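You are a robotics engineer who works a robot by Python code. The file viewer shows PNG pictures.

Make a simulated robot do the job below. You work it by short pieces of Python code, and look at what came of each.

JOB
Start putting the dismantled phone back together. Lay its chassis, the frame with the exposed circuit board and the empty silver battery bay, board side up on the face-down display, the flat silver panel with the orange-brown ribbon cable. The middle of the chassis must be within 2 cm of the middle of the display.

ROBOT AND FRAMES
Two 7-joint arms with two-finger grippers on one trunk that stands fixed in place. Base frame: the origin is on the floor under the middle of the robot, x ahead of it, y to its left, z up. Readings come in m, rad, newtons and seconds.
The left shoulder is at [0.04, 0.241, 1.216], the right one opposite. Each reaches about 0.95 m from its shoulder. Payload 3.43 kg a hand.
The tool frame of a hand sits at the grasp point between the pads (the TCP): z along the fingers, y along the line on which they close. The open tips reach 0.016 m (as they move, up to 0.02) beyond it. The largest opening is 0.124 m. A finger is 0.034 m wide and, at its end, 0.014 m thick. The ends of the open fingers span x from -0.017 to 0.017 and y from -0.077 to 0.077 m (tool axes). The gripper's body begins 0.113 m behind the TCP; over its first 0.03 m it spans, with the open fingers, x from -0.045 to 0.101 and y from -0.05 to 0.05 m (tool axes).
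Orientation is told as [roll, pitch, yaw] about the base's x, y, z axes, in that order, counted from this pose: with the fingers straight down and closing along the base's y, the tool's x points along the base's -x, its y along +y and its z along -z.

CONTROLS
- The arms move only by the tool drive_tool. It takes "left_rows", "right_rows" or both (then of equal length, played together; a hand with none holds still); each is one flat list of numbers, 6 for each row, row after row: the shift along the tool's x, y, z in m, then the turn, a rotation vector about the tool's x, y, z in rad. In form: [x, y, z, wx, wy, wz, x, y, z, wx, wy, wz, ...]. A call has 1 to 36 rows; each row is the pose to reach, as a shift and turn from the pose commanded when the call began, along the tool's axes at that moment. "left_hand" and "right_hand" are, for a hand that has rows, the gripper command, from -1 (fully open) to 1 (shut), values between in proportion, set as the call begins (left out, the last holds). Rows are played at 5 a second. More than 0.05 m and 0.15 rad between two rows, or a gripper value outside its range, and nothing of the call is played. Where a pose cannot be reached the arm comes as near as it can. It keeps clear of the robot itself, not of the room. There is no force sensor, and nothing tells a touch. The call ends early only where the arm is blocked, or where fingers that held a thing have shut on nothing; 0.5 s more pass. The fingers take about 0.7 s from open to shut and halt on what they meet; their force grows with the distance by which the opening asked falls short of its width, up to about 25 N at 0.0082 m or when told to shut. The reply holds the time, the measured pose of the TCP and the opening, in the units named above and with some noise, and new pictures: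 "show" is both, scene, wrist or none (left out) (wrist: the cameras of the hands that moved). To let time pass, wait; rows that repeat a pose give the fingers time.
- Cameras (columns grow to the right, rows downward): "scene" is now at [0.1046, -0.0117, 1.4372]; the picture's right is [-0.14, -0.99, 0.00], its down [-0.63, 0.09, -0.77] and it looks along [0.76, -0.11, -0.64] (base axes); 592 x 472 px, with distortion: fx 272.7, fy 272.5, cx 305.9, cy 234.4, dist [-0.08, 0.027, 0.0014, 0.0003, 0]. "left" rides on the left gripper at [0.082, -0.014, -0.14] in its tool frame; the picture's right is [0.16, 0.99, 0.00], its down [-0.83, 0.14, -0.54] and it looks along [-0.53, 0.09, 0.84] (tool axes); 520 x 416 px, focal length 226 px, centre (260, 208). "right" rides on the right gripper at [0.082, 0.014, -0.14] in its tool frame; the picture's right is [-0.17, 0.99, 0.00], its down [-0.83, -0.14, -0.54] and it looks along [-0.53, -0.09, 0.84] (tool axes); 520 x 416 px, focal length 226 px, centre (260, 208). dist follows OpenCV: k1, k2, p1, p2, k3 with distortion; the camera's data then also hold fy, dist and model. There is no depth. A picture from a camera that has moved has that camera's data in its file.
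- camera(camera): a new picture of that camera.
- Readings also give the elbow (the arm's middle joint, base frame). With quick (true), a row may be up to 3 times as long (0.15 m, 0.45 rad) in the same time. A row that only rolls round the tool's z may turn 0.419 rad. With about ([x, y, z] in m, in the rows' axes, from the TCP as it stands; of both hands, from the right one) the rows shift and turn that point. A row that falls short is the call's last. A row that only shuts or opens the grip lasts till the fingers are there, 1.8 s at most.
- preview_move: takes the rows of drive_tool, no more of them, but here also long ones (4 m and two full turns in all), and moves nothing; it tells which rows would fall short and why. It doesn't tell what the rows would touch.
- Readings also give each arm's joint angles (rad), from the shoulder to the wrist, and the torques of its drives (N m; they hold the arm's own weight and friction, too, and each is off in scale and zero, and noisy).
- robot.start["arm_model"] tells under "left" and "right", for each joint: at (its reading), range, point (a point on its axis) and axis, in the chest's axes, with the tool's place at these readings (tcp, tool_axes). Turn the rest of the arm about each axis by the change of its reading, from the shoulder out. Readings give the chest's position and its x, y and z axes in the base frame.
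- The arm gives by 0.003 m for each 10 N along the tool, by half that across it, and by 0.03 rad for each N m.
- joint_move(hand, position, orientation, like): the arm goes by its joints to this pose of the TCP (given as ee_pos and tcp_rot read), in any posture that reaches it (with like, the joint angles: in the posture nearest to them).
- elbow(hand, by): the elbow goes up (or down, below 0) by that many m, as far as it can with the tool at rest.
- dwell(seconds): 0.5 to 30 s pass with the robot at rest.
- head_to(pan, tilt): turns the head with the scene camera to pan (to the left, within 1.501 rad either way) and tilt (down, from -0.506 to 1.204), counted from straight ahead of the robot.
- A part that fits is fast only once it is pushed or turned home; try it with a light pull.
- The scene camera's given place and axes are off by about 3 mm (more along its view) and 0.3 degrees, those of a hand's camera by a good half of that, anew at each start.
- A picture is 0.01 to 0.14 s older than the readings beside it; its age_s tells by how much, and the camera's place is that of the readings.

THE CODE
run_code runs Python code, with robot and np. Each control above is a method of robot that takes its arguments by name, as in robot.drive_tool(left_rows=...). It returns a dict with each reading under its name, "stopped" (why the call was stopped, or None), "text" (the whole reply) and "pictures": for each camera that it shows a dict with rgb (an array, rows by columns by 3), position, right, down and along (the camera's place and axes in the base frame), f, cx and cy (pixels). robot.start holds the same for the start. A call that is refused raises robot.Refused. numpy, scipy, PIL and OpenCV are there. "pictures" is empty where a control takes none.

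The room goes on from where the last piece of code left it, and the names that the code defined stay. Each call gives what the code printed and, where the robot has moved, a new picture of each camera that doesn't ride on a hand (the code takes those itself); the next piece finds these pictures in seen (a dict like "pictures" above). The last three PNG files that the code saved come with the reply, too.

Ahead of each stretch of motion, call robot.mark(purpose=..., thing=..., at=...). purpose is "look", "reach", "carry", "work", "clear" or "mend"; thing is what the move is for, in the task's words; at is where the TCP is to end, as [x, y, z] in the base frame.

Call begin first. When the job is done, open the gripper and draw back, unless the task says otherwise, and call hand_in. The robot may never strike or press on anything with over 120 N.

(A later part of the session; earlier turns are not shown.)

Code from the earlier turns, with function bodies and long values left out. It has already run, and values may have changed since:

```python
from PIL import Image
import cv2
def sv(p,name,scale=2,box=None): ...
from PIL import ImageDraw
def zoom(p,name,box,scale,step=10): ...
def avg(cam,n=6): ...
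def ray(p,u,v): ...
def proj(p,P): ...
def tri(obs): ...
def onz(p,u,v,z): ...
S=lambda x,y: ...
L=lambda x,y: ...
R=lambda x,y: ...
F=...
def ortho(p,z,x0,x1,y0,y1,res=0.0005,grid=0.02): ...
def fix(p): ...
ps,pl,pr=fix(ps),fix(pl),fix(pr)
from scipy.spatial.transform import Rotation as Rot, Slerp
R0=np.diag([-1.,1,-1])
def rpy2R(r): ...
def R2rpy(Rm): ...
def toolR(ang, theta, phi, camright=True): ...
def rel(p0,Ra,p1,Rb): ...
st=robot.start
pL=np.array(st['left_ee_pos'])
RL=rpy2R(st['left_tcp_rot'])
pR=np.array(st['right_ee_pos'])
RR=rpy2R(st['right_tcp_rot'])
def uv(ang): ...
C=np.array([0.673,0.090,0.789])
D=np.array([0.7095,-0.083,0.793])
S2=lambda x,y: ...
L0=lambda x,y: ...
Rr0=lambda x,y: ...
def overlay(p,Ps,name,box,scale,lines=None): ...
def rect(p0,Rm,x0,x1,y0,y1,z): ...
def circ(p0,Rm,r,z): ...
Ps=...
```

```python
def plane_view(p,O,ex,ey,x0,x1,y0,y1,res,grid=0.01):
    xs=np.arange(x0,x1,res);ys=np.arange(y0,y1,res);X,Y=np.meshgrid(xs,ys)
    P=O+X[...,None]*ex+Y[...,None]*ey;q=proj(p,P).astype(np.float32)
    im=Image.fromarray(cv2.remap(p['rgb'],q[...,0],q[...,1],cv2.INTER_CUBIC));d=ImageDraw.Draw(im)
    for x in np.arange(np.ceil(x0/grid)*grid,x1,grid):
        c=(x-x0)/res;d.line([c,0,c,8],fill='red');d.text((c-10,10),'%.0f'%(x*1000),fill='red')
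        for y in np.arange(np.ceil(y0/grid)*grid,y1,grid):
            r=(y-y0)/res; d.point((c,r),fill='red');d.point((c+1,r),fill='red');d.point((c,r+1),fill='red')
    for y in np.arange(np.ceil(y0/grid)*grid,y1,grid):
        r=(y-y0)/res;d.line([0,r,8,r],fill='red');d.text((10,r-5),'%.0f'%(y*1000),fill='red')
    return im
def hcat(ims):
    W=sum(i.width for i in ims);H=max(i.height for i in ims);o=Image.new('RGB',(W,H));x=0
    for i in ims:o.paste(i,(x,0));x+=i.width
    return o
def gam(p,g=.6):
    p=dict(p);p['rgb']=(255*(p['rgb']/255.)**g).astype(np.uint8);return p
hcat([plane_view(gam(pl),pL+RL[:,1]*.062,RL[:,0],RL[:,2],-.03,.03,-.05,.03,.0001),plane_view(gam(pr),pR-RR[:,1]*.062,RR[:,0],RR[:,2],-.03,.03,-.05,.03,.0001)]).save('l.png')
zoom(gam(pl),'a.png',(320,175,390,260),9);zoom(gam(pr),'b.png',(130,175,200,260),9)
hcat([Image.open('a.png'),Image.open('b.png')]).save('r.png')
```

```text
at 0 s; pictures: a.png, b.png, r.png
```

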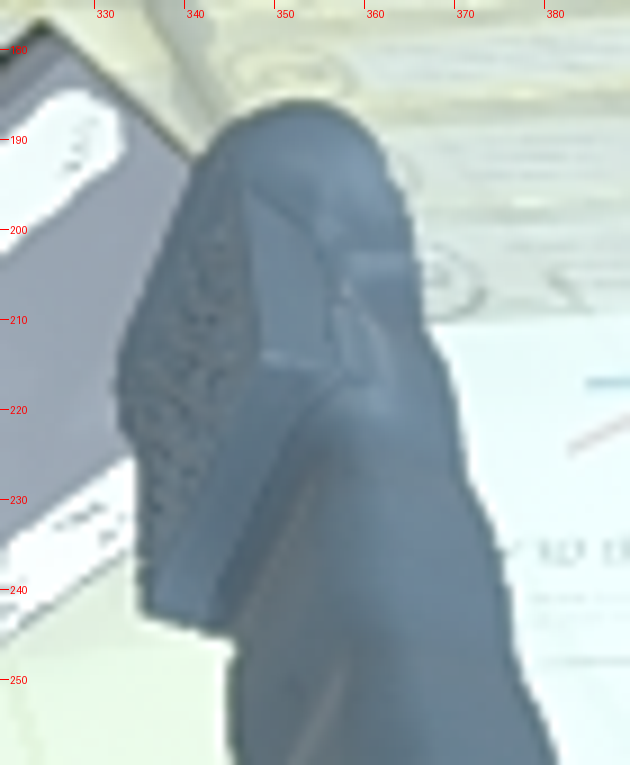

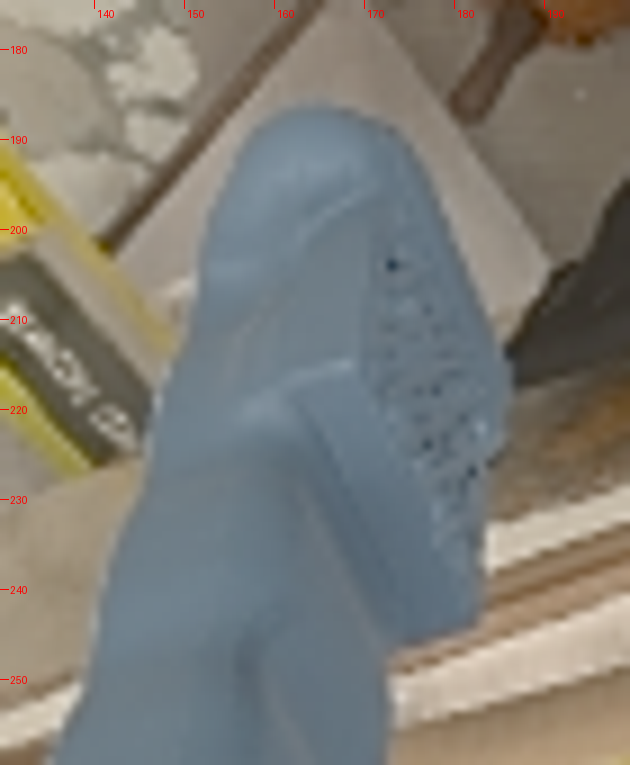

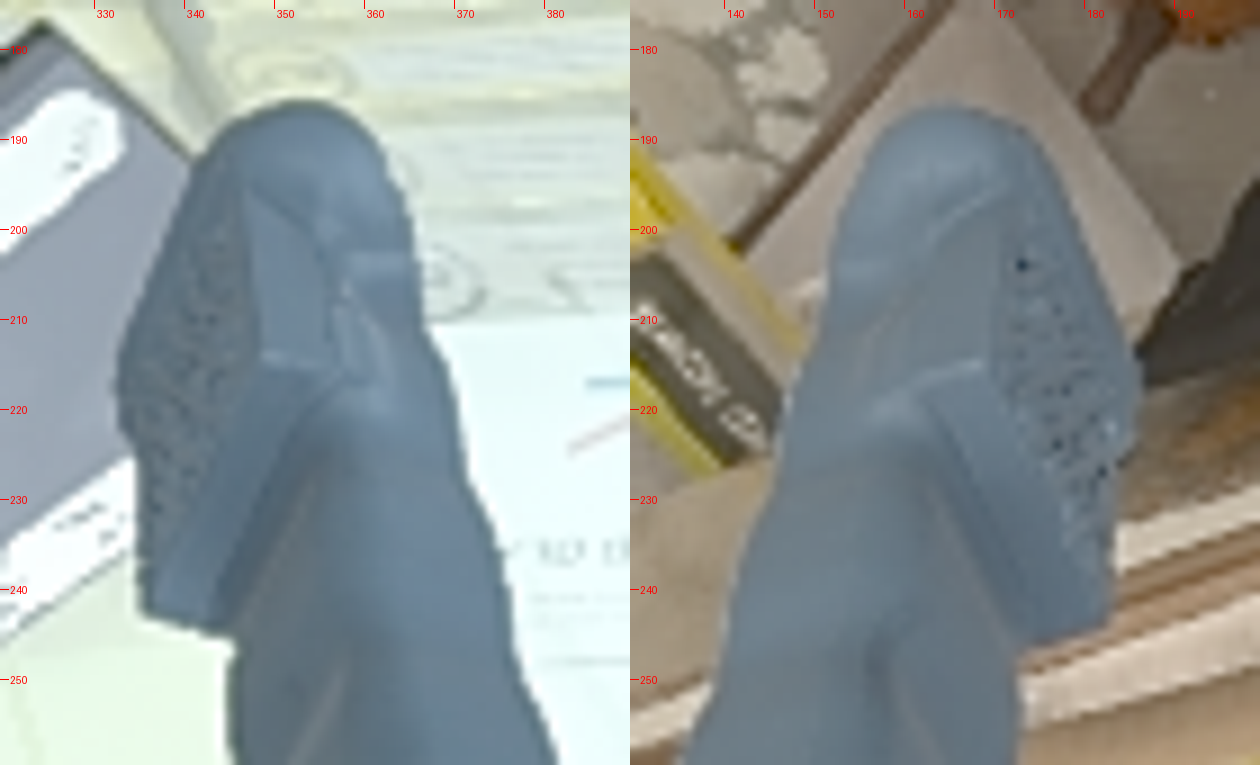

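View /workdir/runs/start0/l.png

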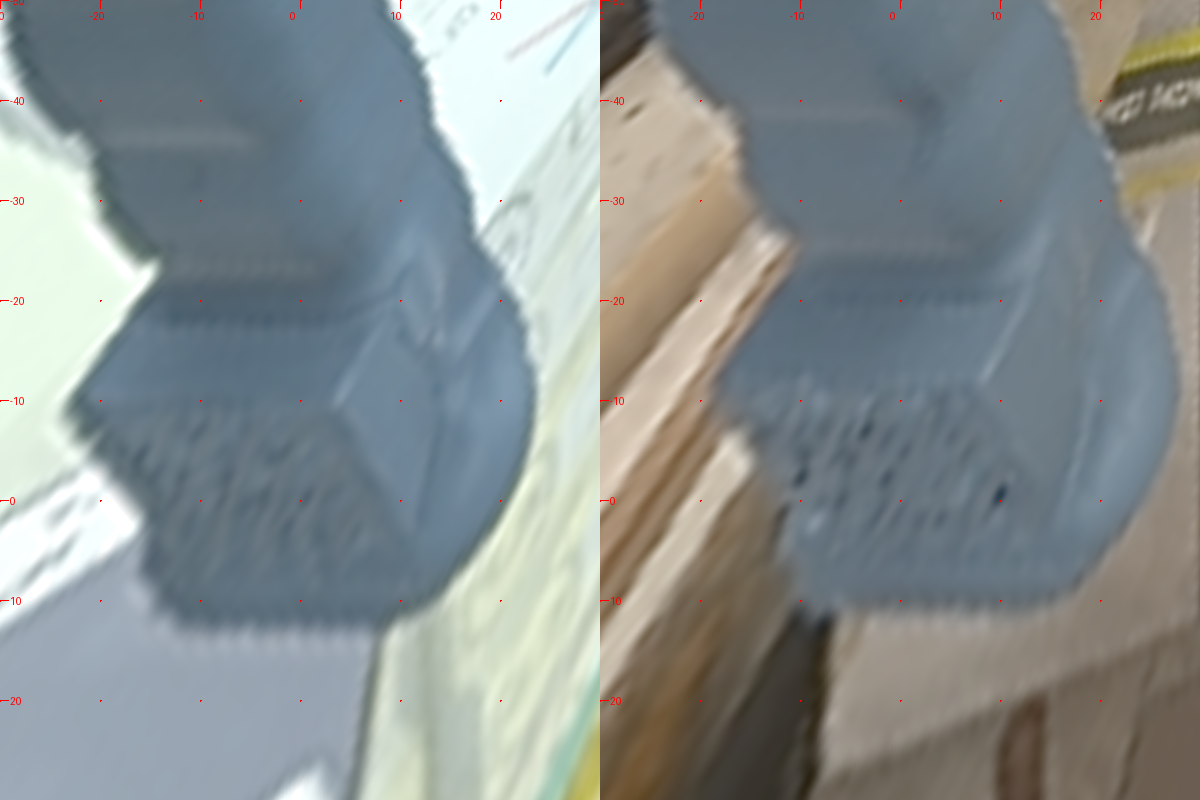

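```python
ug,vg=uv(14.2);G0=np.array([0.569,0.198,0.943])
def dglass(P):
    d=P-G0; a=np.maximum(-(d@ug),0);b=np.maximum(-(d@vg),0);c=np.maximum(d[...,2],0)
    b2=np.maximum(-(d@vg-0.006),0);c2=np.maximum(d[...,2]-.012,0)
    return np.minimum(np.sqrt(a*a+b*b+c*c),np.sqrt(a*a+b2*b2+c2*c2))
pts=[[x,y,z,0] for x in(-.017,.017) for y in(-.077,.077) for z in(.02,-.02,-.06,-.1)]+[[x,y,z,0] for x in(-.045,0,.045,.101) for y in(-.05,0,.05) for z in(-.113,-.135,-.155)]+[[0,0,z,.036] for z in(-.16,-.175,-.19,-.2)]+[[0,0,-.22,.042],[0,0,-.245,.052]]
pts=np.array(pts)
def clear(p,Rm): return (dglass(p+pts[:,:3]@Rm.T)-pts[:,3]).min()
def ease(n):
    t=(np.arange(n)+.5)/n; w=np.minimum(1,np.minimum(t,1-t)/0.3); w=np.sin(w*np.pi/2); return np.cumsum(w)/w.sum()
def bez(P,t):
    P=[np.array(q,float) for q in P]
    while len(P)>1: P=[a*(1-t)+b*t for a,b in zip(P,P[1:])]
    return P[0]
def path(ctrl,Ra,Rb,n):
    sl=Slerp([0,1],Rot.from_matrix([Ra,Rb]))
    return [(bez(ctrl,t),sl(min(t,1)).as_matrix()) for t in ease(n)]
def torows(p0,Ra,pp): return [float(x) for p,Rm in pp for x in rel(p0,Ra,p,Rm)]
def check(p0,Ra,pp):
    q=[(p0,Ra)]+pp
    print('step',max(np.linalg.norm(a[0]-b[0]) for a,b in zip(q,q[1:])).round(4),max(Rot.from_matrix(a[1].T@b[1]).magnitude() for a,b in zip(q,q[1:])),'clear',np.round([clear(*x) for x in pp],3))
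    print(robot.preview_move(left_rows=torows(p0,Ra,pp))['text'])
a=0.010;th=22
R1=toolR(13.6,th,1);p1=np.array([.673,.090,.791])+a*uv(13.6)[1]
pre=p1+[0,-.005,.065]
pp=path([pL,[0.62,0.12,1.0],pre+[0,0,.10],pre],RL,R1,19);check(pL,RL,pp)
print('grasp clearance',clear(p1,R1))
for phi in (4,5,6,7):
    R2=toolR(10,th,phi);p2=np.array([.7095,-.083,.796])+a*uv(10)[1]-0.018*np.sin(np.radians(phi))*uv(10)[0]
    print(phi,np.linalg.norm(p2-0.245*R2[:,2]-[0.04,0.2412,1.2157]).round(4),robot.preview_move(left_rows=torows(pL,RL,pp+[(p1,R1),(p1+[0,0,.04],R1),(p2+[0,0,.04],R2),(p2,R2)]))['text'])
```

```text
step 0.016 0.12307713366545806 clear [0.028 0.027 0.025 0.021 0.016 0.01  0.003 0.011 0.022 0.035 0.041 0.05
 0.056 0.055 0.046 0.042 0.04  0.039 0.038]
every row is in reach
grasp clearance 0.017257498219601708
4 0.7014 every row is in reach
5 0.6979 every row is in reach
6 0.6945 every row is in reach
7 0.6911 every row is in reach
at 0 s; pictures: scene
```

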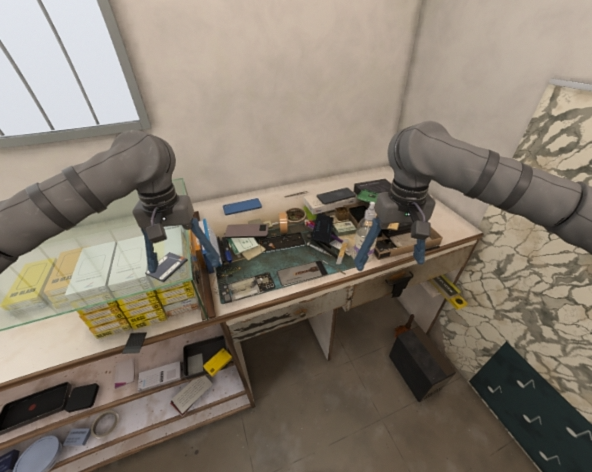

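```python
from scipy.optimize import least_squares
M=robot.start['arm_model']['left'];CH=np.array(st['chest position'])
def fk(q):
    Rm=np.eye(3);t=np.zeros(3);el=None
    for i in range(7):
        ax=np.array(M['axis'][i]);ax/=np.linalg.norm(ax);pt=np.array(M['point'][i])
        if i==3: el=Rm@pt+t+CH
        Ri=Rot.from_rotvec(ax*(q[i]-M['at'][i])).as_matrix()
        t=t+Rm@(pt-Ri@pt);Rm=Rm@Ri
    return Rm@np.array(M['tcp'])+t+CH,Rm@np.array(M['tool_axes']).T,el
def ik(p,Rm,ez,q0):
    def f(q):
        P,Q,e=fk(q);return np.r_[P-p,.3*Rot.from_matrix(Q@Rm.T).as_rotvec(),.05*(e[2]-ez)]
    return least_squares(f,q0).x
pp=path([pL,[0.61,0.11,1.03],pre+[0,-0.01,.14],pre],RL,R1,19);check(pL,RL,pp)
q=np.array(M['at'])
for p,Rm in pp: q=ik(p,Rm,1.16,q)
print(q.round(2),fk(q)[2].round(3))
for ez in (1.2,1.15,1.1,1.05,1.0):
    qq=ik(p1,R1,ez,q);print(qq.round(2),fk(qq)[2].round(3))
R2=toolR(10,th,5);qq=ik(p2,R2,1.12,q);print(qq.round(2),fk(qq)[2].round(3))
```

```text
step 0.0205 0.12307713366545806 clear [0.029 0.03  0.031 0.032 0.031 0.029 0.026 0.028 0.036 0.044 0.054 0.062
 0.067 0.07  0.057 0.048 0.042 0.04  0.038]
every row is in reach
[ 1.42  0.44 -1.7   1.14  2.1  -1.21  2.76] [0.38  0.371 1.16 ]
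[ 1.59  0.28 -2.33  1.03  2.63 -0.8   2.34] [0.399 0.321 1.2  ]
[ 1.41  0.38 -1.91  1.03  2.21 -1.01  2.57] [0.385 0.351 1.15 ]
[ 1.23  0.41 -1.51  1.03  1.94 -1.23  2.69] [0.369 0.357 1.1  ]
[ 1.04  0.36 -1.11  1.03  1.71 -1.47  2.75] [0.352 0.344 1.05 ]
[ 0.86  0.22 -0.63  1.03  1.44 -1.76  2.75] [0.332 0.302 1.   ]
[ 1.32 -0.15 -1.81  0.4   2.24 -1.12  2.47] [0.385 0.158 1.12 ]
at 0 s; pictures: scene
```

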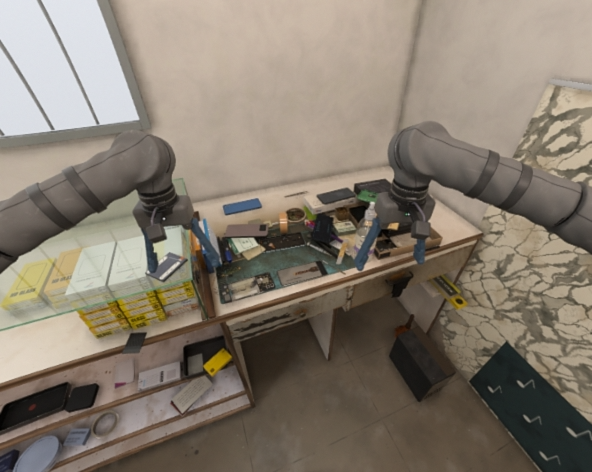

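```python
robot.mark(purpose='reach',thing='chassis',at=[float(x) for x in p1])
r=robot.drive_tool(left_rows=torows(pL,RL,pp),left_hand=-0.55);print(r['text'])
cur=pp[-1]
pl1=fix(avg('left'));pr1=fix(avg('right'))
zoom(pl1,'l.png',(0,0,520,416),3,20);zoom(pr1,'r.png',(300,100,520,330),5,20)
```

```text
clock: 4.3
left_ee_pos: [0.6712, 0.0945, 0.856]
left_tcp_rot: [-0.024, 0.382, 1.798]
left_opening: 0.0961
left_joint angles: [1.278, 0.443, -1.421, 1.143, 1.939, -1.379, 2.829]
left_joint torques: [23.25, 2.52, 7.77, 1.25, 0.41, 0.7, 0.18]
left_elbow: [0.3687, 0.3695, 1.12]
right_ee_pos: [0.5009, -0.2542, 1.0172]
right_tcp_rot: [0.0, 0.0, 0.0]
right_opening: 0.124
right_joint angles: [1.485, 0.897, -1.326, 1.885, 2.342, -2.187, 1.751]
right_joint torques: [26.64, 0.08, 11.38, -0.74, -0.04, -0.25, 0.08]
right_elbow: [0.2922, -0.5088, 1.2015]
left joints allow a turn about the tool's z of: [5.76, -0.175]
chest position: [0.0001, 0.0001, 1.2157]
chest axes: [[1.0, 0.0, 0.0], [0.0, 1.0, 0.0], [0.0, 0.0, 1.0]]
head pan, tilt: [-0.138, 0.689]
at 4 s; pictures: scene, l.png, r.png
```

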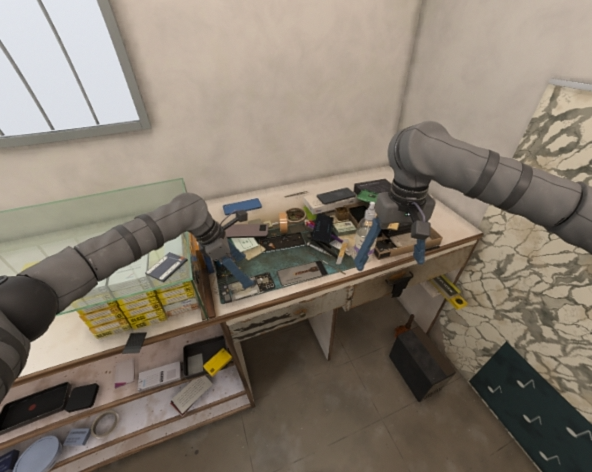

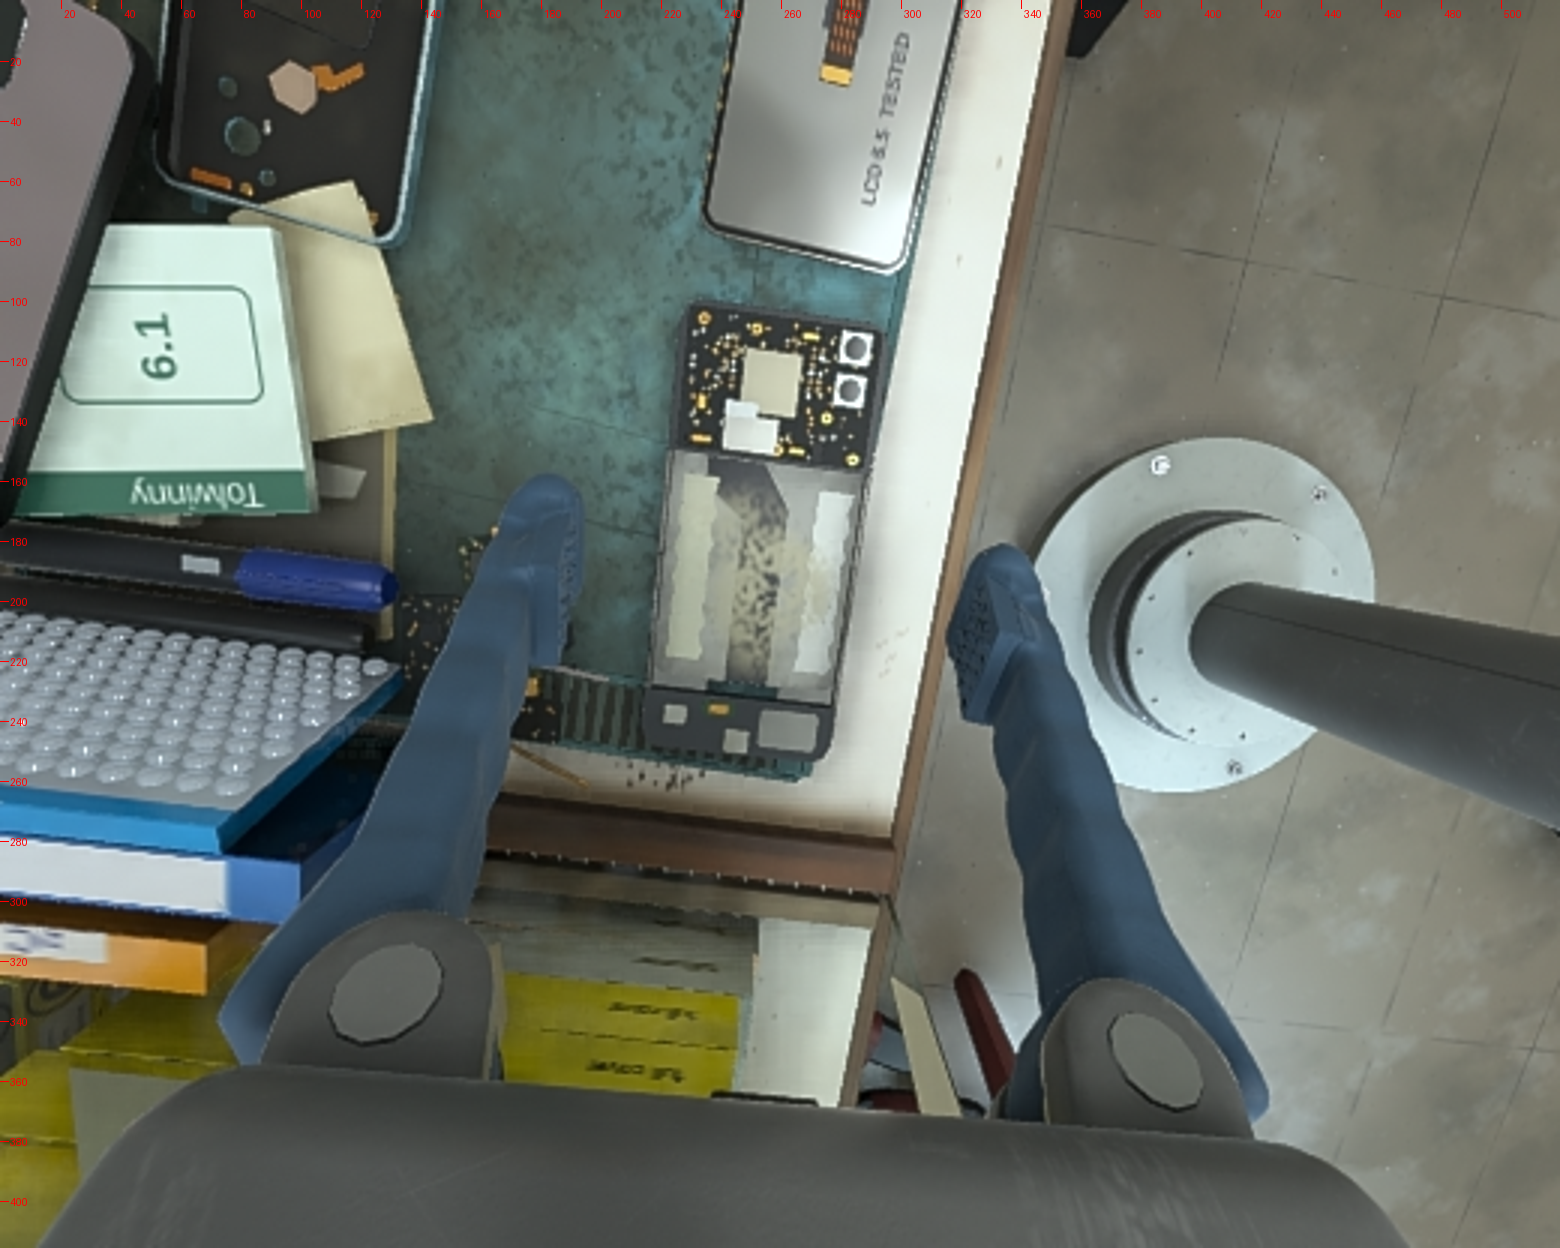

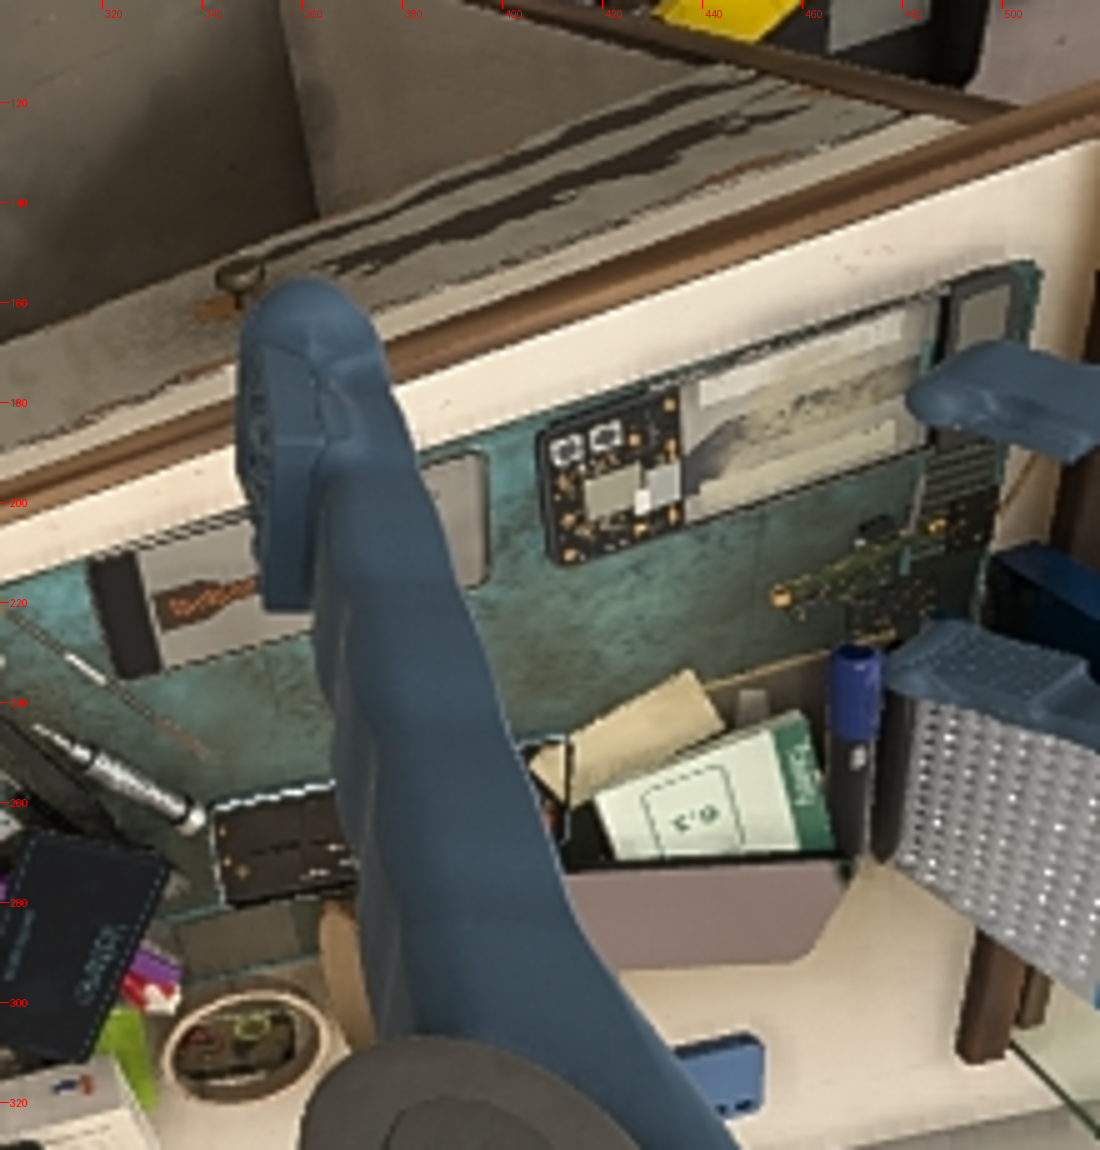

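```python
L1=lambda x,y:(pl1,x/3-.5,y/3-.5)
F={'gold':[S(224,456),L(1165,252),R(1121,253),L1(718,709)],'sq1':[S(204,418),L(1188,299),R(1130,291),L1(675,714)],'sq2':[S(190,485),L(1201,225),R(1166,217),L1(735,741)],'spk':[S(224,527),L(1167,167),R(1150,170),L1(788,731)],
'cam1':[R(651,329),L1(855,348)],'cam2':[R(697,313),L1(849,390)],'screw1':[R(654,456),L1(704,318)],'screw2':[R(773,274),L1(852,460)],'shield':[R(704,380),L1(771,383)],
'ribbon end':[S(893,292),L(460,267),L1(837,75)],'paper':[S(435,153),R(795,594),L1(435,420)],'mark':[L(545,81),L1(960,260),R(508,272)],'mark2':[L(423,63),L1(999,161)]}
for k,o in F.items(): print(k,*tri(o))
def patch(p,c,hu,hv,z,ang=14):
    u,v=uv(ang);A,B=np.meshgrid(np.arange(-hu,hu,.001),np.arange(-hv,hv,.001))
    P=np.array([c[0],c[1],z])+A[...,None]*u+B[...,None]*v;q=proj(p,P).astype(np.float32)
    g=cv2.remap(p['rgb'].astype(np.float32).mean(2),q[...,0],q[...,1],cv2.INTER_CUBIC)
    g=cv2.GaussianBlur(g,(0,0),1.2)-cv2.GaussianBlur(g,(0,0),6);g-=g.mean();return g/np.linalg.norm(g)
zs=np.arange(.755,.785,.0005)
for name,c,hu,hv,cams in (('mat',(0.755,0.05),.025,.035,(pr,ps)),('matL',(0.735,0.10),.02,.025,(pr,pl,ps)),('matR',(0.78,-0.06),.025,.025,(pl,ps)),('bay',(0.667,0.108),.025,.028,(pr,pl,ps)),('board',(0.686,0.04),.027,.018,(pr,ps)),('table',(0.607,0.112),.008,.02,(pr,pl)),('lcd',(0.686,-0.05),.008,.03,(pl,ps))):
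    o=[]
    for p in cams:
        sc=[(patch(pl1,c,hu,hv,z)*patch(p,c,hu,hv,z)).sum() for z in zs];o.append((float(zs[np.argmax(sc)].round(4)),round(float(max(sc)),2)))
    print(name,o)
u,v=uv(13.6)
plane_view(pl1,np.array([.673,.090,.774]),-v,-u,-.11,.2,-.07,.07,.00022).save('l.png')
plane_view(gam(pr1,.7),np.array([.673,.090,.774]),-v,-u,-.11,.2,-.07,.07,.00022).save('r.png')
print(cur[0],R2rpy(cur[1]))
```

```text
gold [0.6659 0.1537 0.7726] [array([ 0.6, -0.1]), array([1. , 0.3]), array([-1.9,  1.1]), array([1.7, 2.6])]
sq1 [0.6804 0.1613 0.7732] [array([0.4, 0.1]), array([0.6, 0.4]), array([-1.6,  1.2]), array([1.5, 2.5])]
sq2 [0.6555 0.1632 0.7723] [array([ 0.6, -0. ]), array([0.9, 0.3]), array([-1.8,  1.2]), array([1.4, 2.5])]
spk [0.6383 0.1519 0.7727] [array([ 0.5, -0.2]), array([ 1. , -0.1]), array([-2. ,  1.3]), array([1.4, 2.4])]
cam1 [0.67   0.0157 0.7728] [array([-1.1,  1.3]), array([1.3, 2.8])]
cam2 [0.6665 0.0291 0.7726] [array([-1.2,  1.3]), array([1.3, 2.7])]
screw1 [0.7212 0.0267 0.773 ] [array([-0.8,  1.2]), array([1.5, 2.5])]
screw2 [0.6562 0.0502 0.7718] [array([-1.3,  1.1]), array([1.1, 2.3])]
shield [0.6926 0.0371 0.7724] [array([-0.9,  1.1]), array([1.2, 2.3])]
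ribbon end [ 0.7094 -0.0589  0.7694] [array([ 0.6, -0.3]), array([-0. ,  0.8]), array([0.6, 3.6])]
paper [0.796  0.0933 0.7682] [array([ 0.2, -0.2]), array([-0.6,  0.6]), array([1.4, 2.4])]
mark [ 0.6468 -0.0274  0.7634] [array([0. , 0.3]), array([1.4, 3.1]), array([-1.2,  1.3])]
mark2 [ 0.6496 -0.0659  0.7565] [array([-0.6, -0.1]), array([-0.5,  0.8])]
mat [(0.761, 0.31), (0.764, 0.62)]
matL [(0.7615, 0.24), (0.761, 0.75), (0.765, 0.12)]
matR [(0.768, 0.14), (0.765, 0.19)]
bay [(0.7655, 0.53), (0.764, 0.94), (0.766, 0.67)]
board [(0.769, 0.37), (0.7695, 0.53)]
table [(0.7595, 0.25), (0.759, 0.64)]
lcd [(0.7635, 0.85), (0.7665, 0.5)]
[0.67064858 0.09471961 0.856     ] [-0.01882367  0.3839109   1.80110999]
at 4 s; pictures: l.png, r.png
```

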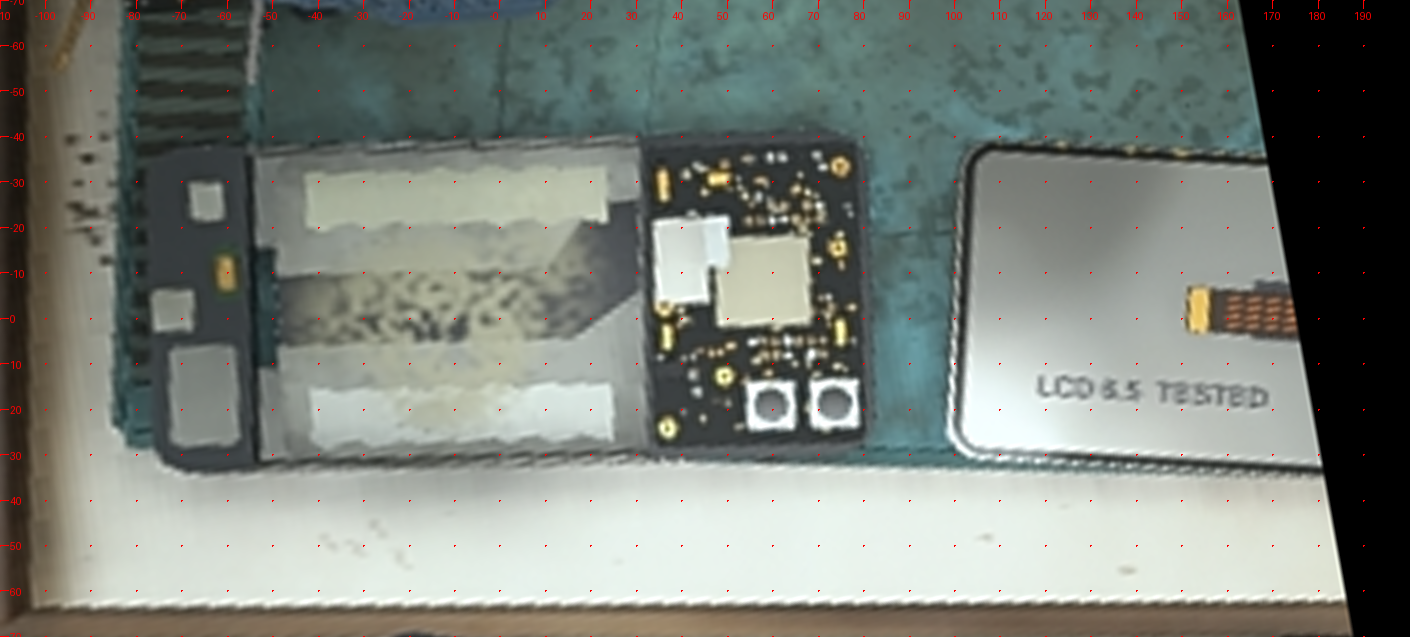

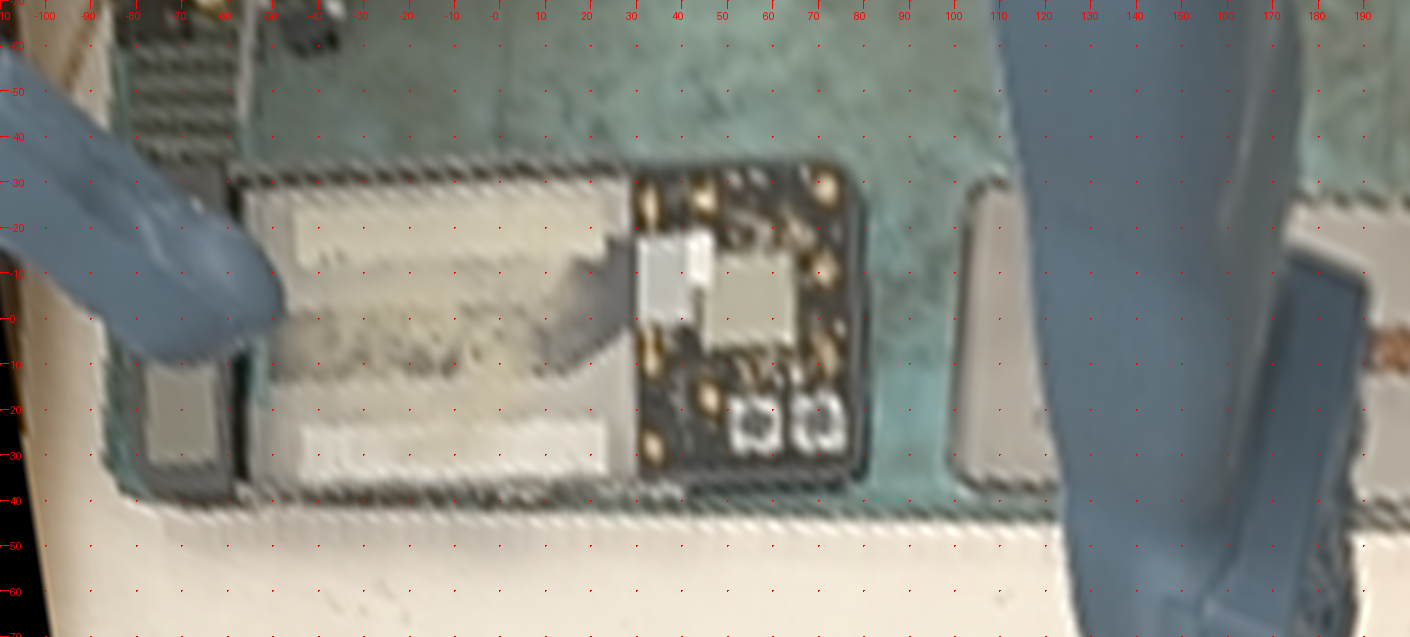

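```python
ps1=fix(avg('scene'))
zoom(gam(ps1,.8),'s.png',(160,180,300,310),9)
zoom(gam(pl,.8),'l.png',(0,0,520,416),3,20);zoom(gam(pr,.8),'r.png',(0,0,520,416),3,20)
for p in (pl,pl1,pr,pr1): print(p['position'],p['along'],p['right'])
for i in range(3):
    x=robot.camera(camera='left');print(x['pictures']['left']['position'],x.keys())
```

```text
[0.4849 0.1861 1.1437] [ 0.5329  0.0908 -0.8414] [-1.671e-01  9.859e-01  6.000e-04]
[0.6862 0.0732 1.0184] [-0.1067  0.1577 -0.9817] [-0.9238 -0.381   0.0392]
[ 0.4161 -0.2403  1.1576] [ 0.5318 -0.0878 -0.8423] [0.1659 0.9862 0.0019]
[ 0.4161 -0.2403  1.1576] [ 0.5317 -0.0878 -0.8424] [0.166  0.9861 0.002 ]
[0.6862 0.0732 1.0184] dict_keys(['stopped', 'text', 'taken', 'pictures'])
[0.6862 0.0732 1.0184] dict_keys(['stopped', 'text', 'taken', 'pictures'])
[0.6862 0.0732 1.0184] dict_keys(['stopped', 'text', 'taken', 'pictures'])
at 4 s; pictures: s.png, l.png, r.png
```

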